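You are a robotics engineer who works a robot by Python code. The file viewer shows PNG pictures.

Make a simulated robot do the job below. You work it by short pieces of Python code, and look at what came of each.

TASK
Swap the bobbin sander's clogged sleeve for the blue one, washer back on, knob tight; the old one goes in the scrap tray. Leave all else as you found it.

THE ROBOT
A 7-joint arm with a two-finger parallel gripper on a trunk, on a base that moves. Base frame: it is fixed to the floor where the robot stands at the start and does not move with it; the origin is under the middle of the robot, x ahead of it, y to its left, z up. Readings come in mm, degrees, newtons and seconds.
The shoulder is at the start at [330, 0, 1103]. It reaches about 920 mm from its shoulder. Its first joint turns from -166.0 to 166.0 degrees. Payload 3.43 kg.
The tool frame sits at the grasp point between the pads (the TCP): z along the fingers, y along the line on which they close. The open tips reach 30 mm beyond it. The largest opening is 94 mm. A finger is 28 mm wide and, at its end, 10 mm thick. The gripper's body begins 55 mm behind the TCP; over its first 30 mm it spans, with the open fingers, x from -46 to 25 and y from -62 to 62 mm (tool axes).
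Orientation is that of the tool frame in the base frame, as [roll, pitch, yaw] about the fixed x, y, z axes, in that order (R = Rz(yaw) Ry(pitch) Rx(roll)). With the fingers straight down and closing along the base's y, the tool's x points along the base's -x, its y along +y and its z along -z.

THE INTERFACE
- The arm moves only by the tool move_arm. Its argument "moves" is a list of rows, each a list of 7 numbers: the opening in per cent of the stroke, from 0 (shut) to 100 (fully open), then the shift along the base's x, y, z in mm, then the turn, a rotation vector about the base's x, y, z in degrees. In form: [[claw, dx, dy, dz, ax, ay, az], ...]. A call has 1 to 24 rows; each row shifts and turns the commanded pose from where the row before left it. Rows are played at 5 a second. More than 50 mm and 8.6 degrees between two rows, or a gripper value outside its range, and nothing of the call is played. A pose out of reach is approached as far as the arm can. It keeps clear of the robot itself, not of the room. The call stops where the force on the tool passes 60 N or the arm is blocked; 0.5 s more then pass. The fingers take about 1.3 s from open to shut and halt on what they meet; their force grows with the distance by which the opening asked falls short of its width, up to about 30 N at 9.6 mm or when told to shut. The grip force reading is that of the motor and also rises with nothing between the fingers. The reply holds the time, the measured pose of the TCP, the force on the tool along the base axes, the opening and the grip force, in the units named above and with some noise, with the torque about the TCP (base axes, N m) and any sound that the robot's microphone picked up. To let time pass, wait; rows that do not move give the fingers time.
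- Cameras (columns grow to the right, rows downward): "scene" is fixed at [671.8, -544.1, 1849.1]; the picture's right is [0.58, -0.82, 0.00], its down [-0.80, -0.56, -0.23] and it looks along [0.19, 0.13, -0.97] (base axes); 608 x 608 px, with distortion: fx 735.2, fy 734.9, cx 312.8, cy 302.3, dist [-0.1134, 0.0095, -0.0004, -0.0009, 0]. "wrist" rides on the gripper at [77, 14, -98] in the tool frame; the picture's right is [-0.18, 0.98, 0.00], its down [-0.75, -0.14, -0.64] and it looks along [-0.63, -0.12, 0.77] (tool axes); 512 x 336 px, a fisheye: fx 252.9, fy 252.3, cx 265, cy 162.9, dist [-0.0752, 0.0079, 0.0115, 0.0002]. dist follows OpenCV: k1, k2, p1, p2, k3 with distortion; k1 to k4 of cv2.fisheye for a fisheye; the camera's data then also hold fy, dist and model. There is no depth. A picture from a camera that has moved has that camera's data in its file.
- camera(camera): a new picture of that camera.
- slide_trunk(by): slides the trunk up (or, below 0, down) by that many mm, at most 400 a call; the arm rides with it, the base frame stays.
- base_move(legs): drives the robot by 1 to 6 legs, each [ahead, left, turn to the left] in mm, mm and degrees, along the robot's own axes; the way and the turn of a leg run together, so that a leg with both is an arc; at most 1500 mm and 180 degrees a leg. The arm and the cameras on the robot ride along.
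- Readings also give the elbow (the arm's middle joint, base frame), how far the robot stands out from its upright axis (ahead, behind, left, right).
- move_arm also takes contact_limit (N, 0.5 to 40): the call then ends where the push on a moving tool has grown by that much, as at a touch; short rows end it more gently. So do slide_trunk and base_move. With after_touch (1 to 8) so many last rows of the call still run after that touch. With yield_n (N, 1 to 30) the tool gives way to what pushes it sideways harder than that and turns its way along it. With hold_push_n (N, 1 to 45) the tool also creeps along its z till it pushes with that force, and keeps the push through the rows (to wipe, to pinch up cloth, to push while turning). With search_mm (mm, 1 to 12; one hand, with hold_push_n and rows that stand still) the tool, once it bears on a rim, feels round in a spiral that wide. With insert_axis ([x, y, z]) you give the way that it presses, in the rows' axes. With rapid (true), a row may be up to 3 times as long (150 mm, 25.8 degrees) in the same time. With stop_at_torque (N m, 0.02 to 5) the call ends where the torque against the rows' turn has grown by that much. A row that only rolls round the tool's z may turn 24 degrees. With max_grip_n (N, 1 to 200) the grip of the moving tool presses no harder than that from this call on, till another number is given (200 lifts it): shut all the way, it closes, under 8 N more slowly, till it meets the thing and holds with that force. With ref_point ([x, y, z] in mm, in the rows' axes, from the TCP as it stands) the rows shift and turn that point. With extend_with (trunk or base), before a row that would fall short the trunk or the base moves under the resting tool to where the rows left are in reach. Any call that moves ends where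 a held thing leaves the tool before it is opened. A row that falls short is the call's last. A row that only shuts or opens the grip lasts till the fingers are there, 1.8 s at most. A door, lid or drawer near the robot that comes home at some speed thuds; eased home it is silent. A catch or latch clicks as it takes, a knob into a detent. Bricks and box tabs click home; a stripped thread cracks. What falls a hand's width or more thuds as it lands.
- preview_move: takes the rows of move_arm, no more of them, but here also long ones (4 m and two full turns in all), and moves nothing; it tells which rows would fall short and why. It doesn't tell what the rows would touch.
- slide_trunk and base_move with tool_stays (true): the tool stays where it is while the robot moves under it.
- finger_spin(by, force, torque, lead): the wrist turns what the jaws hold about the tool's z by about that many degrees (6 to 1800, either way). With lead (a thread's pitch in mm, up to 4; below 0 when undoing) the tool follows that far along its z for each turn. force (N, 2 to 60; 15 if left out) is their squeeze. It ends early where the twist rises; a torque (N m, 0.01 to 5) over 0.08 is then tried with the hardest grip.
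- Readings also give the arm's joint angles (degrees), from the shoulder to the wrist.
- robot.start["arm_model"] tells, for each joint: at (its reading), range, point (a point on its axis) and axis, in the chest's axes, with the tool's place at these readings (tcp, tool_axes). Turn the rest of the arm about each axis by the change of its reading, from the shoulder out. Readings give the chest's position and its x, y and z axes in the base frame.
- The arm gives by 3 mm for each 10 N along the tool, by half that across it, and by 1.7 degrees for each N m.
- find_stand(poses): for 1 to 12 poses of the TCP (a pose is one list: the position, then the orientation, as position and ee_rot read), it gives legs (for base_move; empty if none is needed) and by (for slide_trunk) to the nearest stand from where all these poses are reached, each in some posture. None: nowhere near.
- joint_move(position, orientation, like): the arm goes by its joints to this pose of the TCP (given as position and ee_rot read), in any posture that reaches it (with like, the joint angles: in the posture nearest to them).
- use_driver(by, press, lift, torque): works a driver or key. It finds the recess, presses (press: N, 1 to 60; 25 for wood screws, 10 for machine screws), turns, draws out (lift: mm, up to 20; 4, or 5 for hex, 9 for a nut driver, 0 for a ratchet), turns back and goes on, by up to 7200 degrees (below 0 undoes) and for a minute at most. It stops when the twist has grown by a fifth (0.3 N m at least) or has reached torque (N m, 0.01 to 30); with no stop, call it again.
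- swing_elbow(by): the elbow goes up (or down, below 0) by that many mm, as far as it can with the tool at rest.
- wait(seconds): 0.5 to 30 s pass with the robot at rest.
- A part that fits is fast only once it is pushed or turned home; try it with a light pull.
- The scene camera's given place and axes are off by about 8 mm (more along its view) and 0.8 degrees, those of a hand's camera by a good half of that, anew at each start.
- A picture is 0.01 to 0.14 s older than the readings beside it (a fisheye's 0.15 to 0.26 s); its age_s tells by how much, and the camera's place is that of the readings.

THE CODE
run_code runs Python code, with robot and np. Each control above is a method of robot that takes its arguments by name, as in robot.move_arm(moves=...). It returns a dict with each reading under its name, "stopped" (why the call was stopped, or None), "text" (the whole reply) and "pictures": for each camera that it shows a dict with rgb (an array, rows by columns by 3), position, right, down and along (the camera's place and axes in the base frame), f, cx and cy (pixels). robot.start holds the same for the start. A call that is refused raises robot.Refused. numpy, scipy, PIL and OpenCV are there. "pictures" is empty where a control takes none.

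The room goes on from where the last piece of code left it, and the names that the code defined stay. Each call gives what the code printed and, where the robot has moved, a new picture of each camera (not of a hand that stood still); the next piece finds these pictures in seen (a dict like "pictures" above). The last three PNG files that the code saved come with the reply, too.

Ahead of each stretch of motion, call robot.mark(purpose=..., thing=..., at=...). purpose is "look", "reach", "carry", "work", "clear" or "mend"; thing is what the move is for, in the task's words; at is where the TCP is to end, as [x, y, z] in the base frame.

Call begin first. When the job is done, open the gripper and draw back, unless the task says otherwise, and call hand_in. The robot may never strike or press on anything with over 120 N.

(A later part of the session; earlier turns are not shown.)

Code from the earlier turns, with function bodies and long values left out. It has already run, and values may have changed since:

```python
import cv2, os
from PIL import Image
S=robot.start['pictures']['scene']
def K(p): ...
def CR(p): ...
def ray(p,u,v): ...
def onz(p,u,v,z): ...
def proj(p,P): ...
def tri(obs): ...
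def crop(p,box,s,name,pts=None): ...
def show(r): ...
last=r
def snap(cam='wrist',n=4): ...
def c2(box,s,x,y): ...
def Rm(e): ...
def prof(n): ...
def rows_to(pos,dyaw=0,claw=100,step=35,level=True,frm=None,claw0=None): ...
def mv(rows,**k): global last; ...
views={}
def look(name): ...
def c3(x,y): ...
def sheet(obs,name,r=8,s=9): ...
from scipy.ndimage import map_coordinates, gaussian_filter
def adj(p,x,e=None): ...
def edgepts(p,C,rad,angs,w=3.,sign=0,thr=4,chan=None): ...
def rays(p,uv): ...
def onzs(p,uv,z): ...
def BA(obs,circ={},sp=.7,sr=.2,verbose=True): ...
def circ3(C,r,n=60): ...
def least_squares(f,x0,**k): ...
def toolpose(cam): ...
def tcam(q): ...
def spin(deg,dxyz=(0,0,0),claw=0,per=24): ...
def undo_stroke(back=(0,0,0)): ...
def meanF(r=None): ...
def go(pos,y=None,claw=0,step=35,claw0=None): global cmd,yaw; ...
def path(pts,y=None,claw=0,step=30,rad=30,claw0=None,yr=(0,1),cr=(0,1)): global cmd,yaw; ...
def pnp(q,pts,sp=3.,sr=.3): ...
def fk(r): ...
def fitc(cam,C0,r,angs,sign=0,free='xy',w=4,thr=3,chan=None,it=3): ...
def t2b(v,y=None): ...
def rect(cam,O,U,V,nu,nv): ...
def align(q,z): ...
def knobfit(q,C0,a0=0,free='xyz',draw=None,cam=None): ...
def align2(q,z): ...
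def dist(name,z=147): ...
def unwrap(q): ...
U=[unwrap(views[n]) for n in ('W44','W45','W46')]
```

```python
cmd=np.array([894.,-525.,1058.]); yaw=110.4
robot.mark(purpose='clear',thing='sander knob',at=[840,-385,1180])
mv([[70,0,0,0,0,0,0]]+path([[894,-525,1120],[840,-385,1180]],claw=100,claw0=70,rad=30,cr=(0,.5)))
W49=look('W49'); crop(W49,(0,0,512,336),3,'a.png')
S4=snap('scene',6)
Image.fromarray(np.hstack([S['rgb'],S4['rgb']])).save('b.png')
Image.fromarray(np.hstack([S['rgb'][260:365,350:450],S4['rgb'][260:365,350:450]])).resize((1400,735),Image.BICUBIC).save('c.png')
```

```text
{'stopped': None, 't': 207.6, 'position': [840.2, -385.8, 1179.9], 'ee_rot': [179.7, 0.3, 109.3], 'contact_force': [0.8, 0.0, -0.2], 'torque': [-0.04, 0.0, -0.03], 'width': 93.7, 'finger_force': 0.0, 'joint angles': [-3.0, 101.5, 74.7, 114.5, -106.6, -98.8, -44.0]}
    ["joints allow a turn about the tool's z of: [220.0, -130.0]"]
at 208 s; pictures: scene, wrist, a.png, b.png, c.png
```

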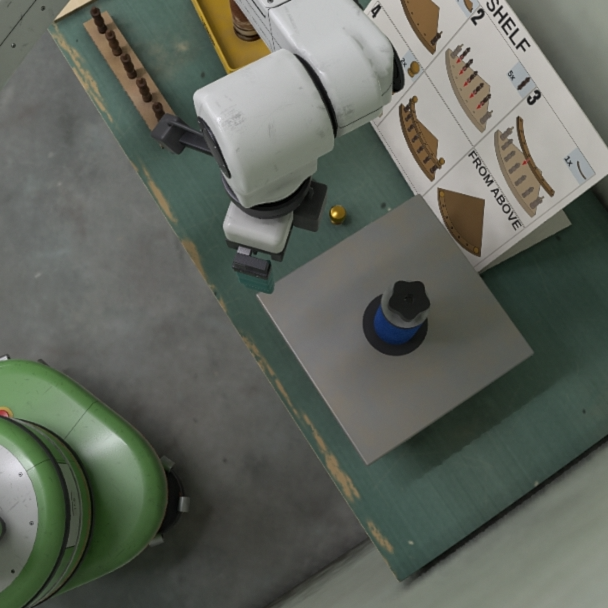

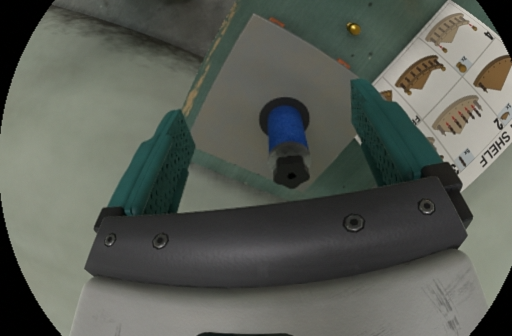

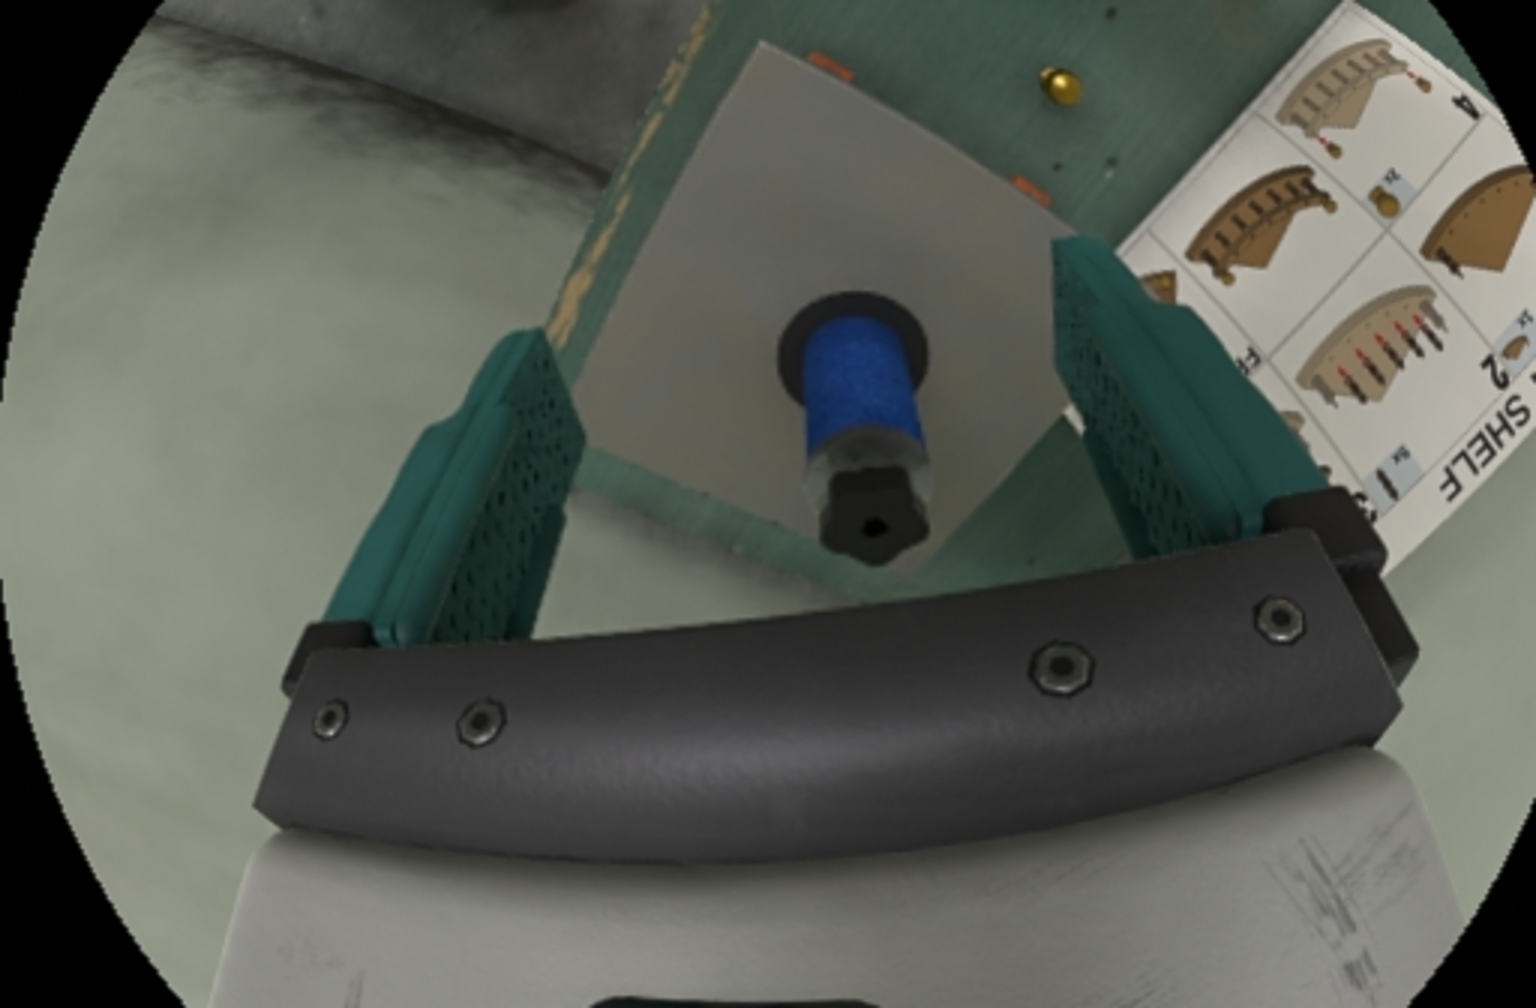

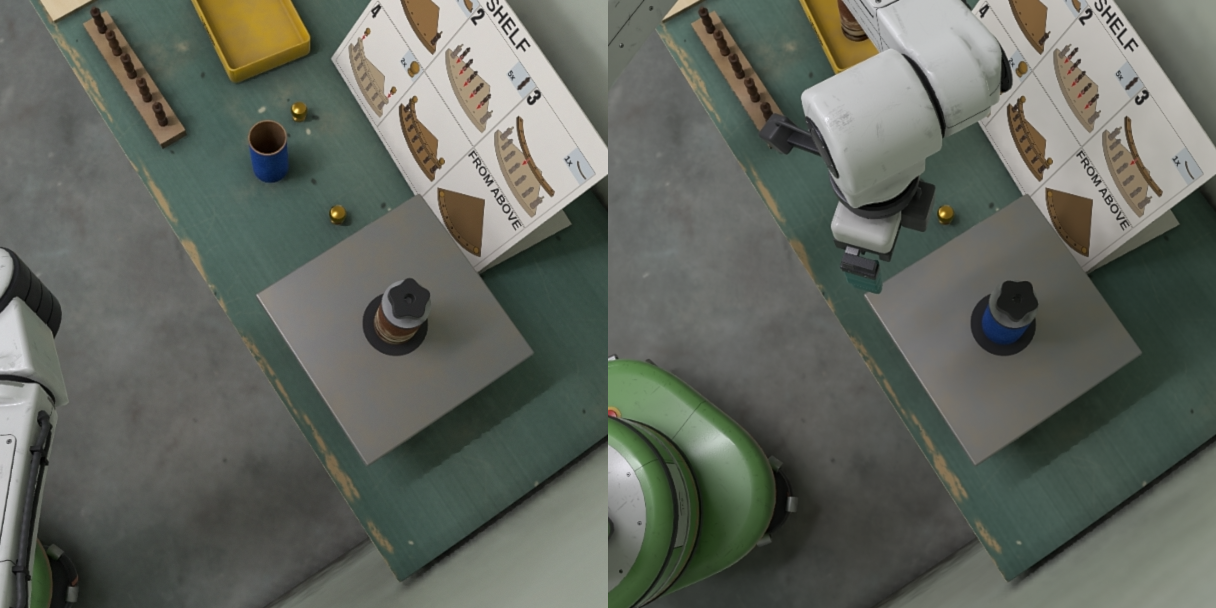

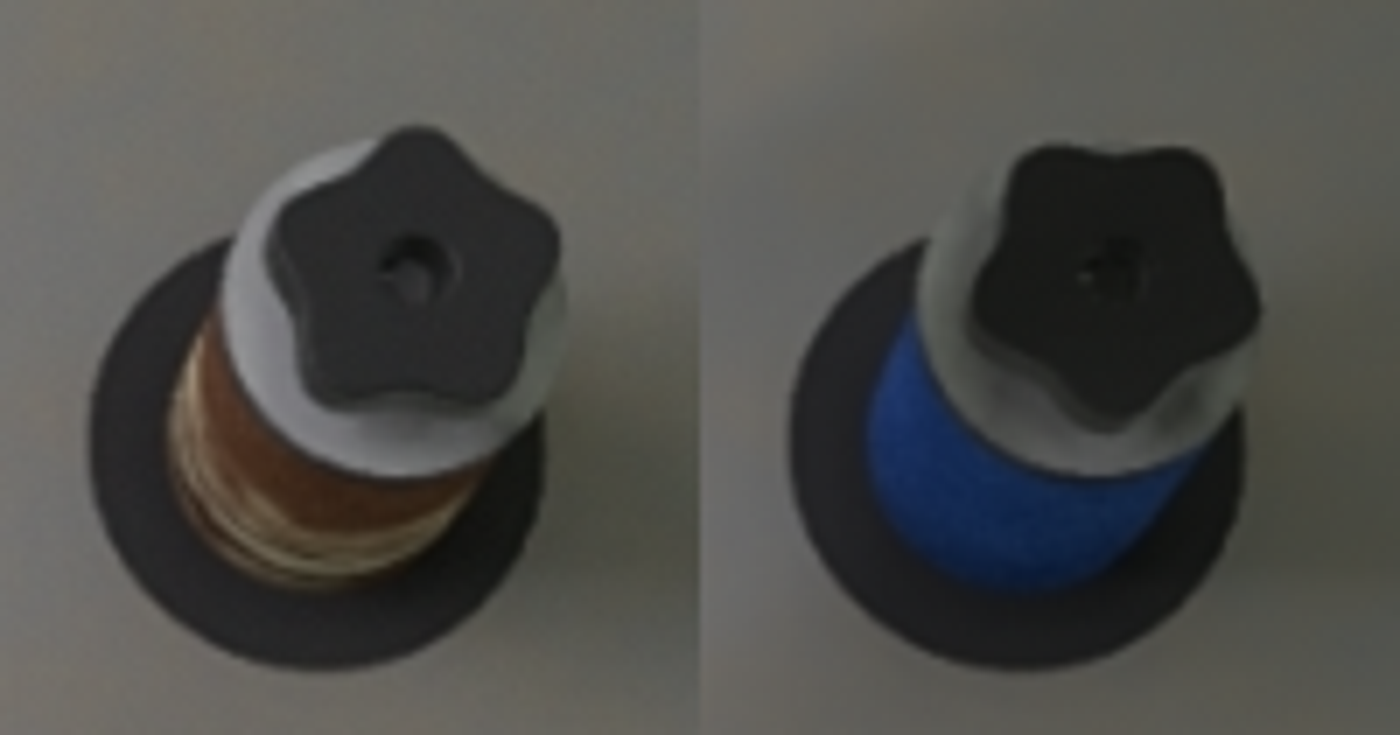

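Request:
hand_in()

```text
Handed in.
```

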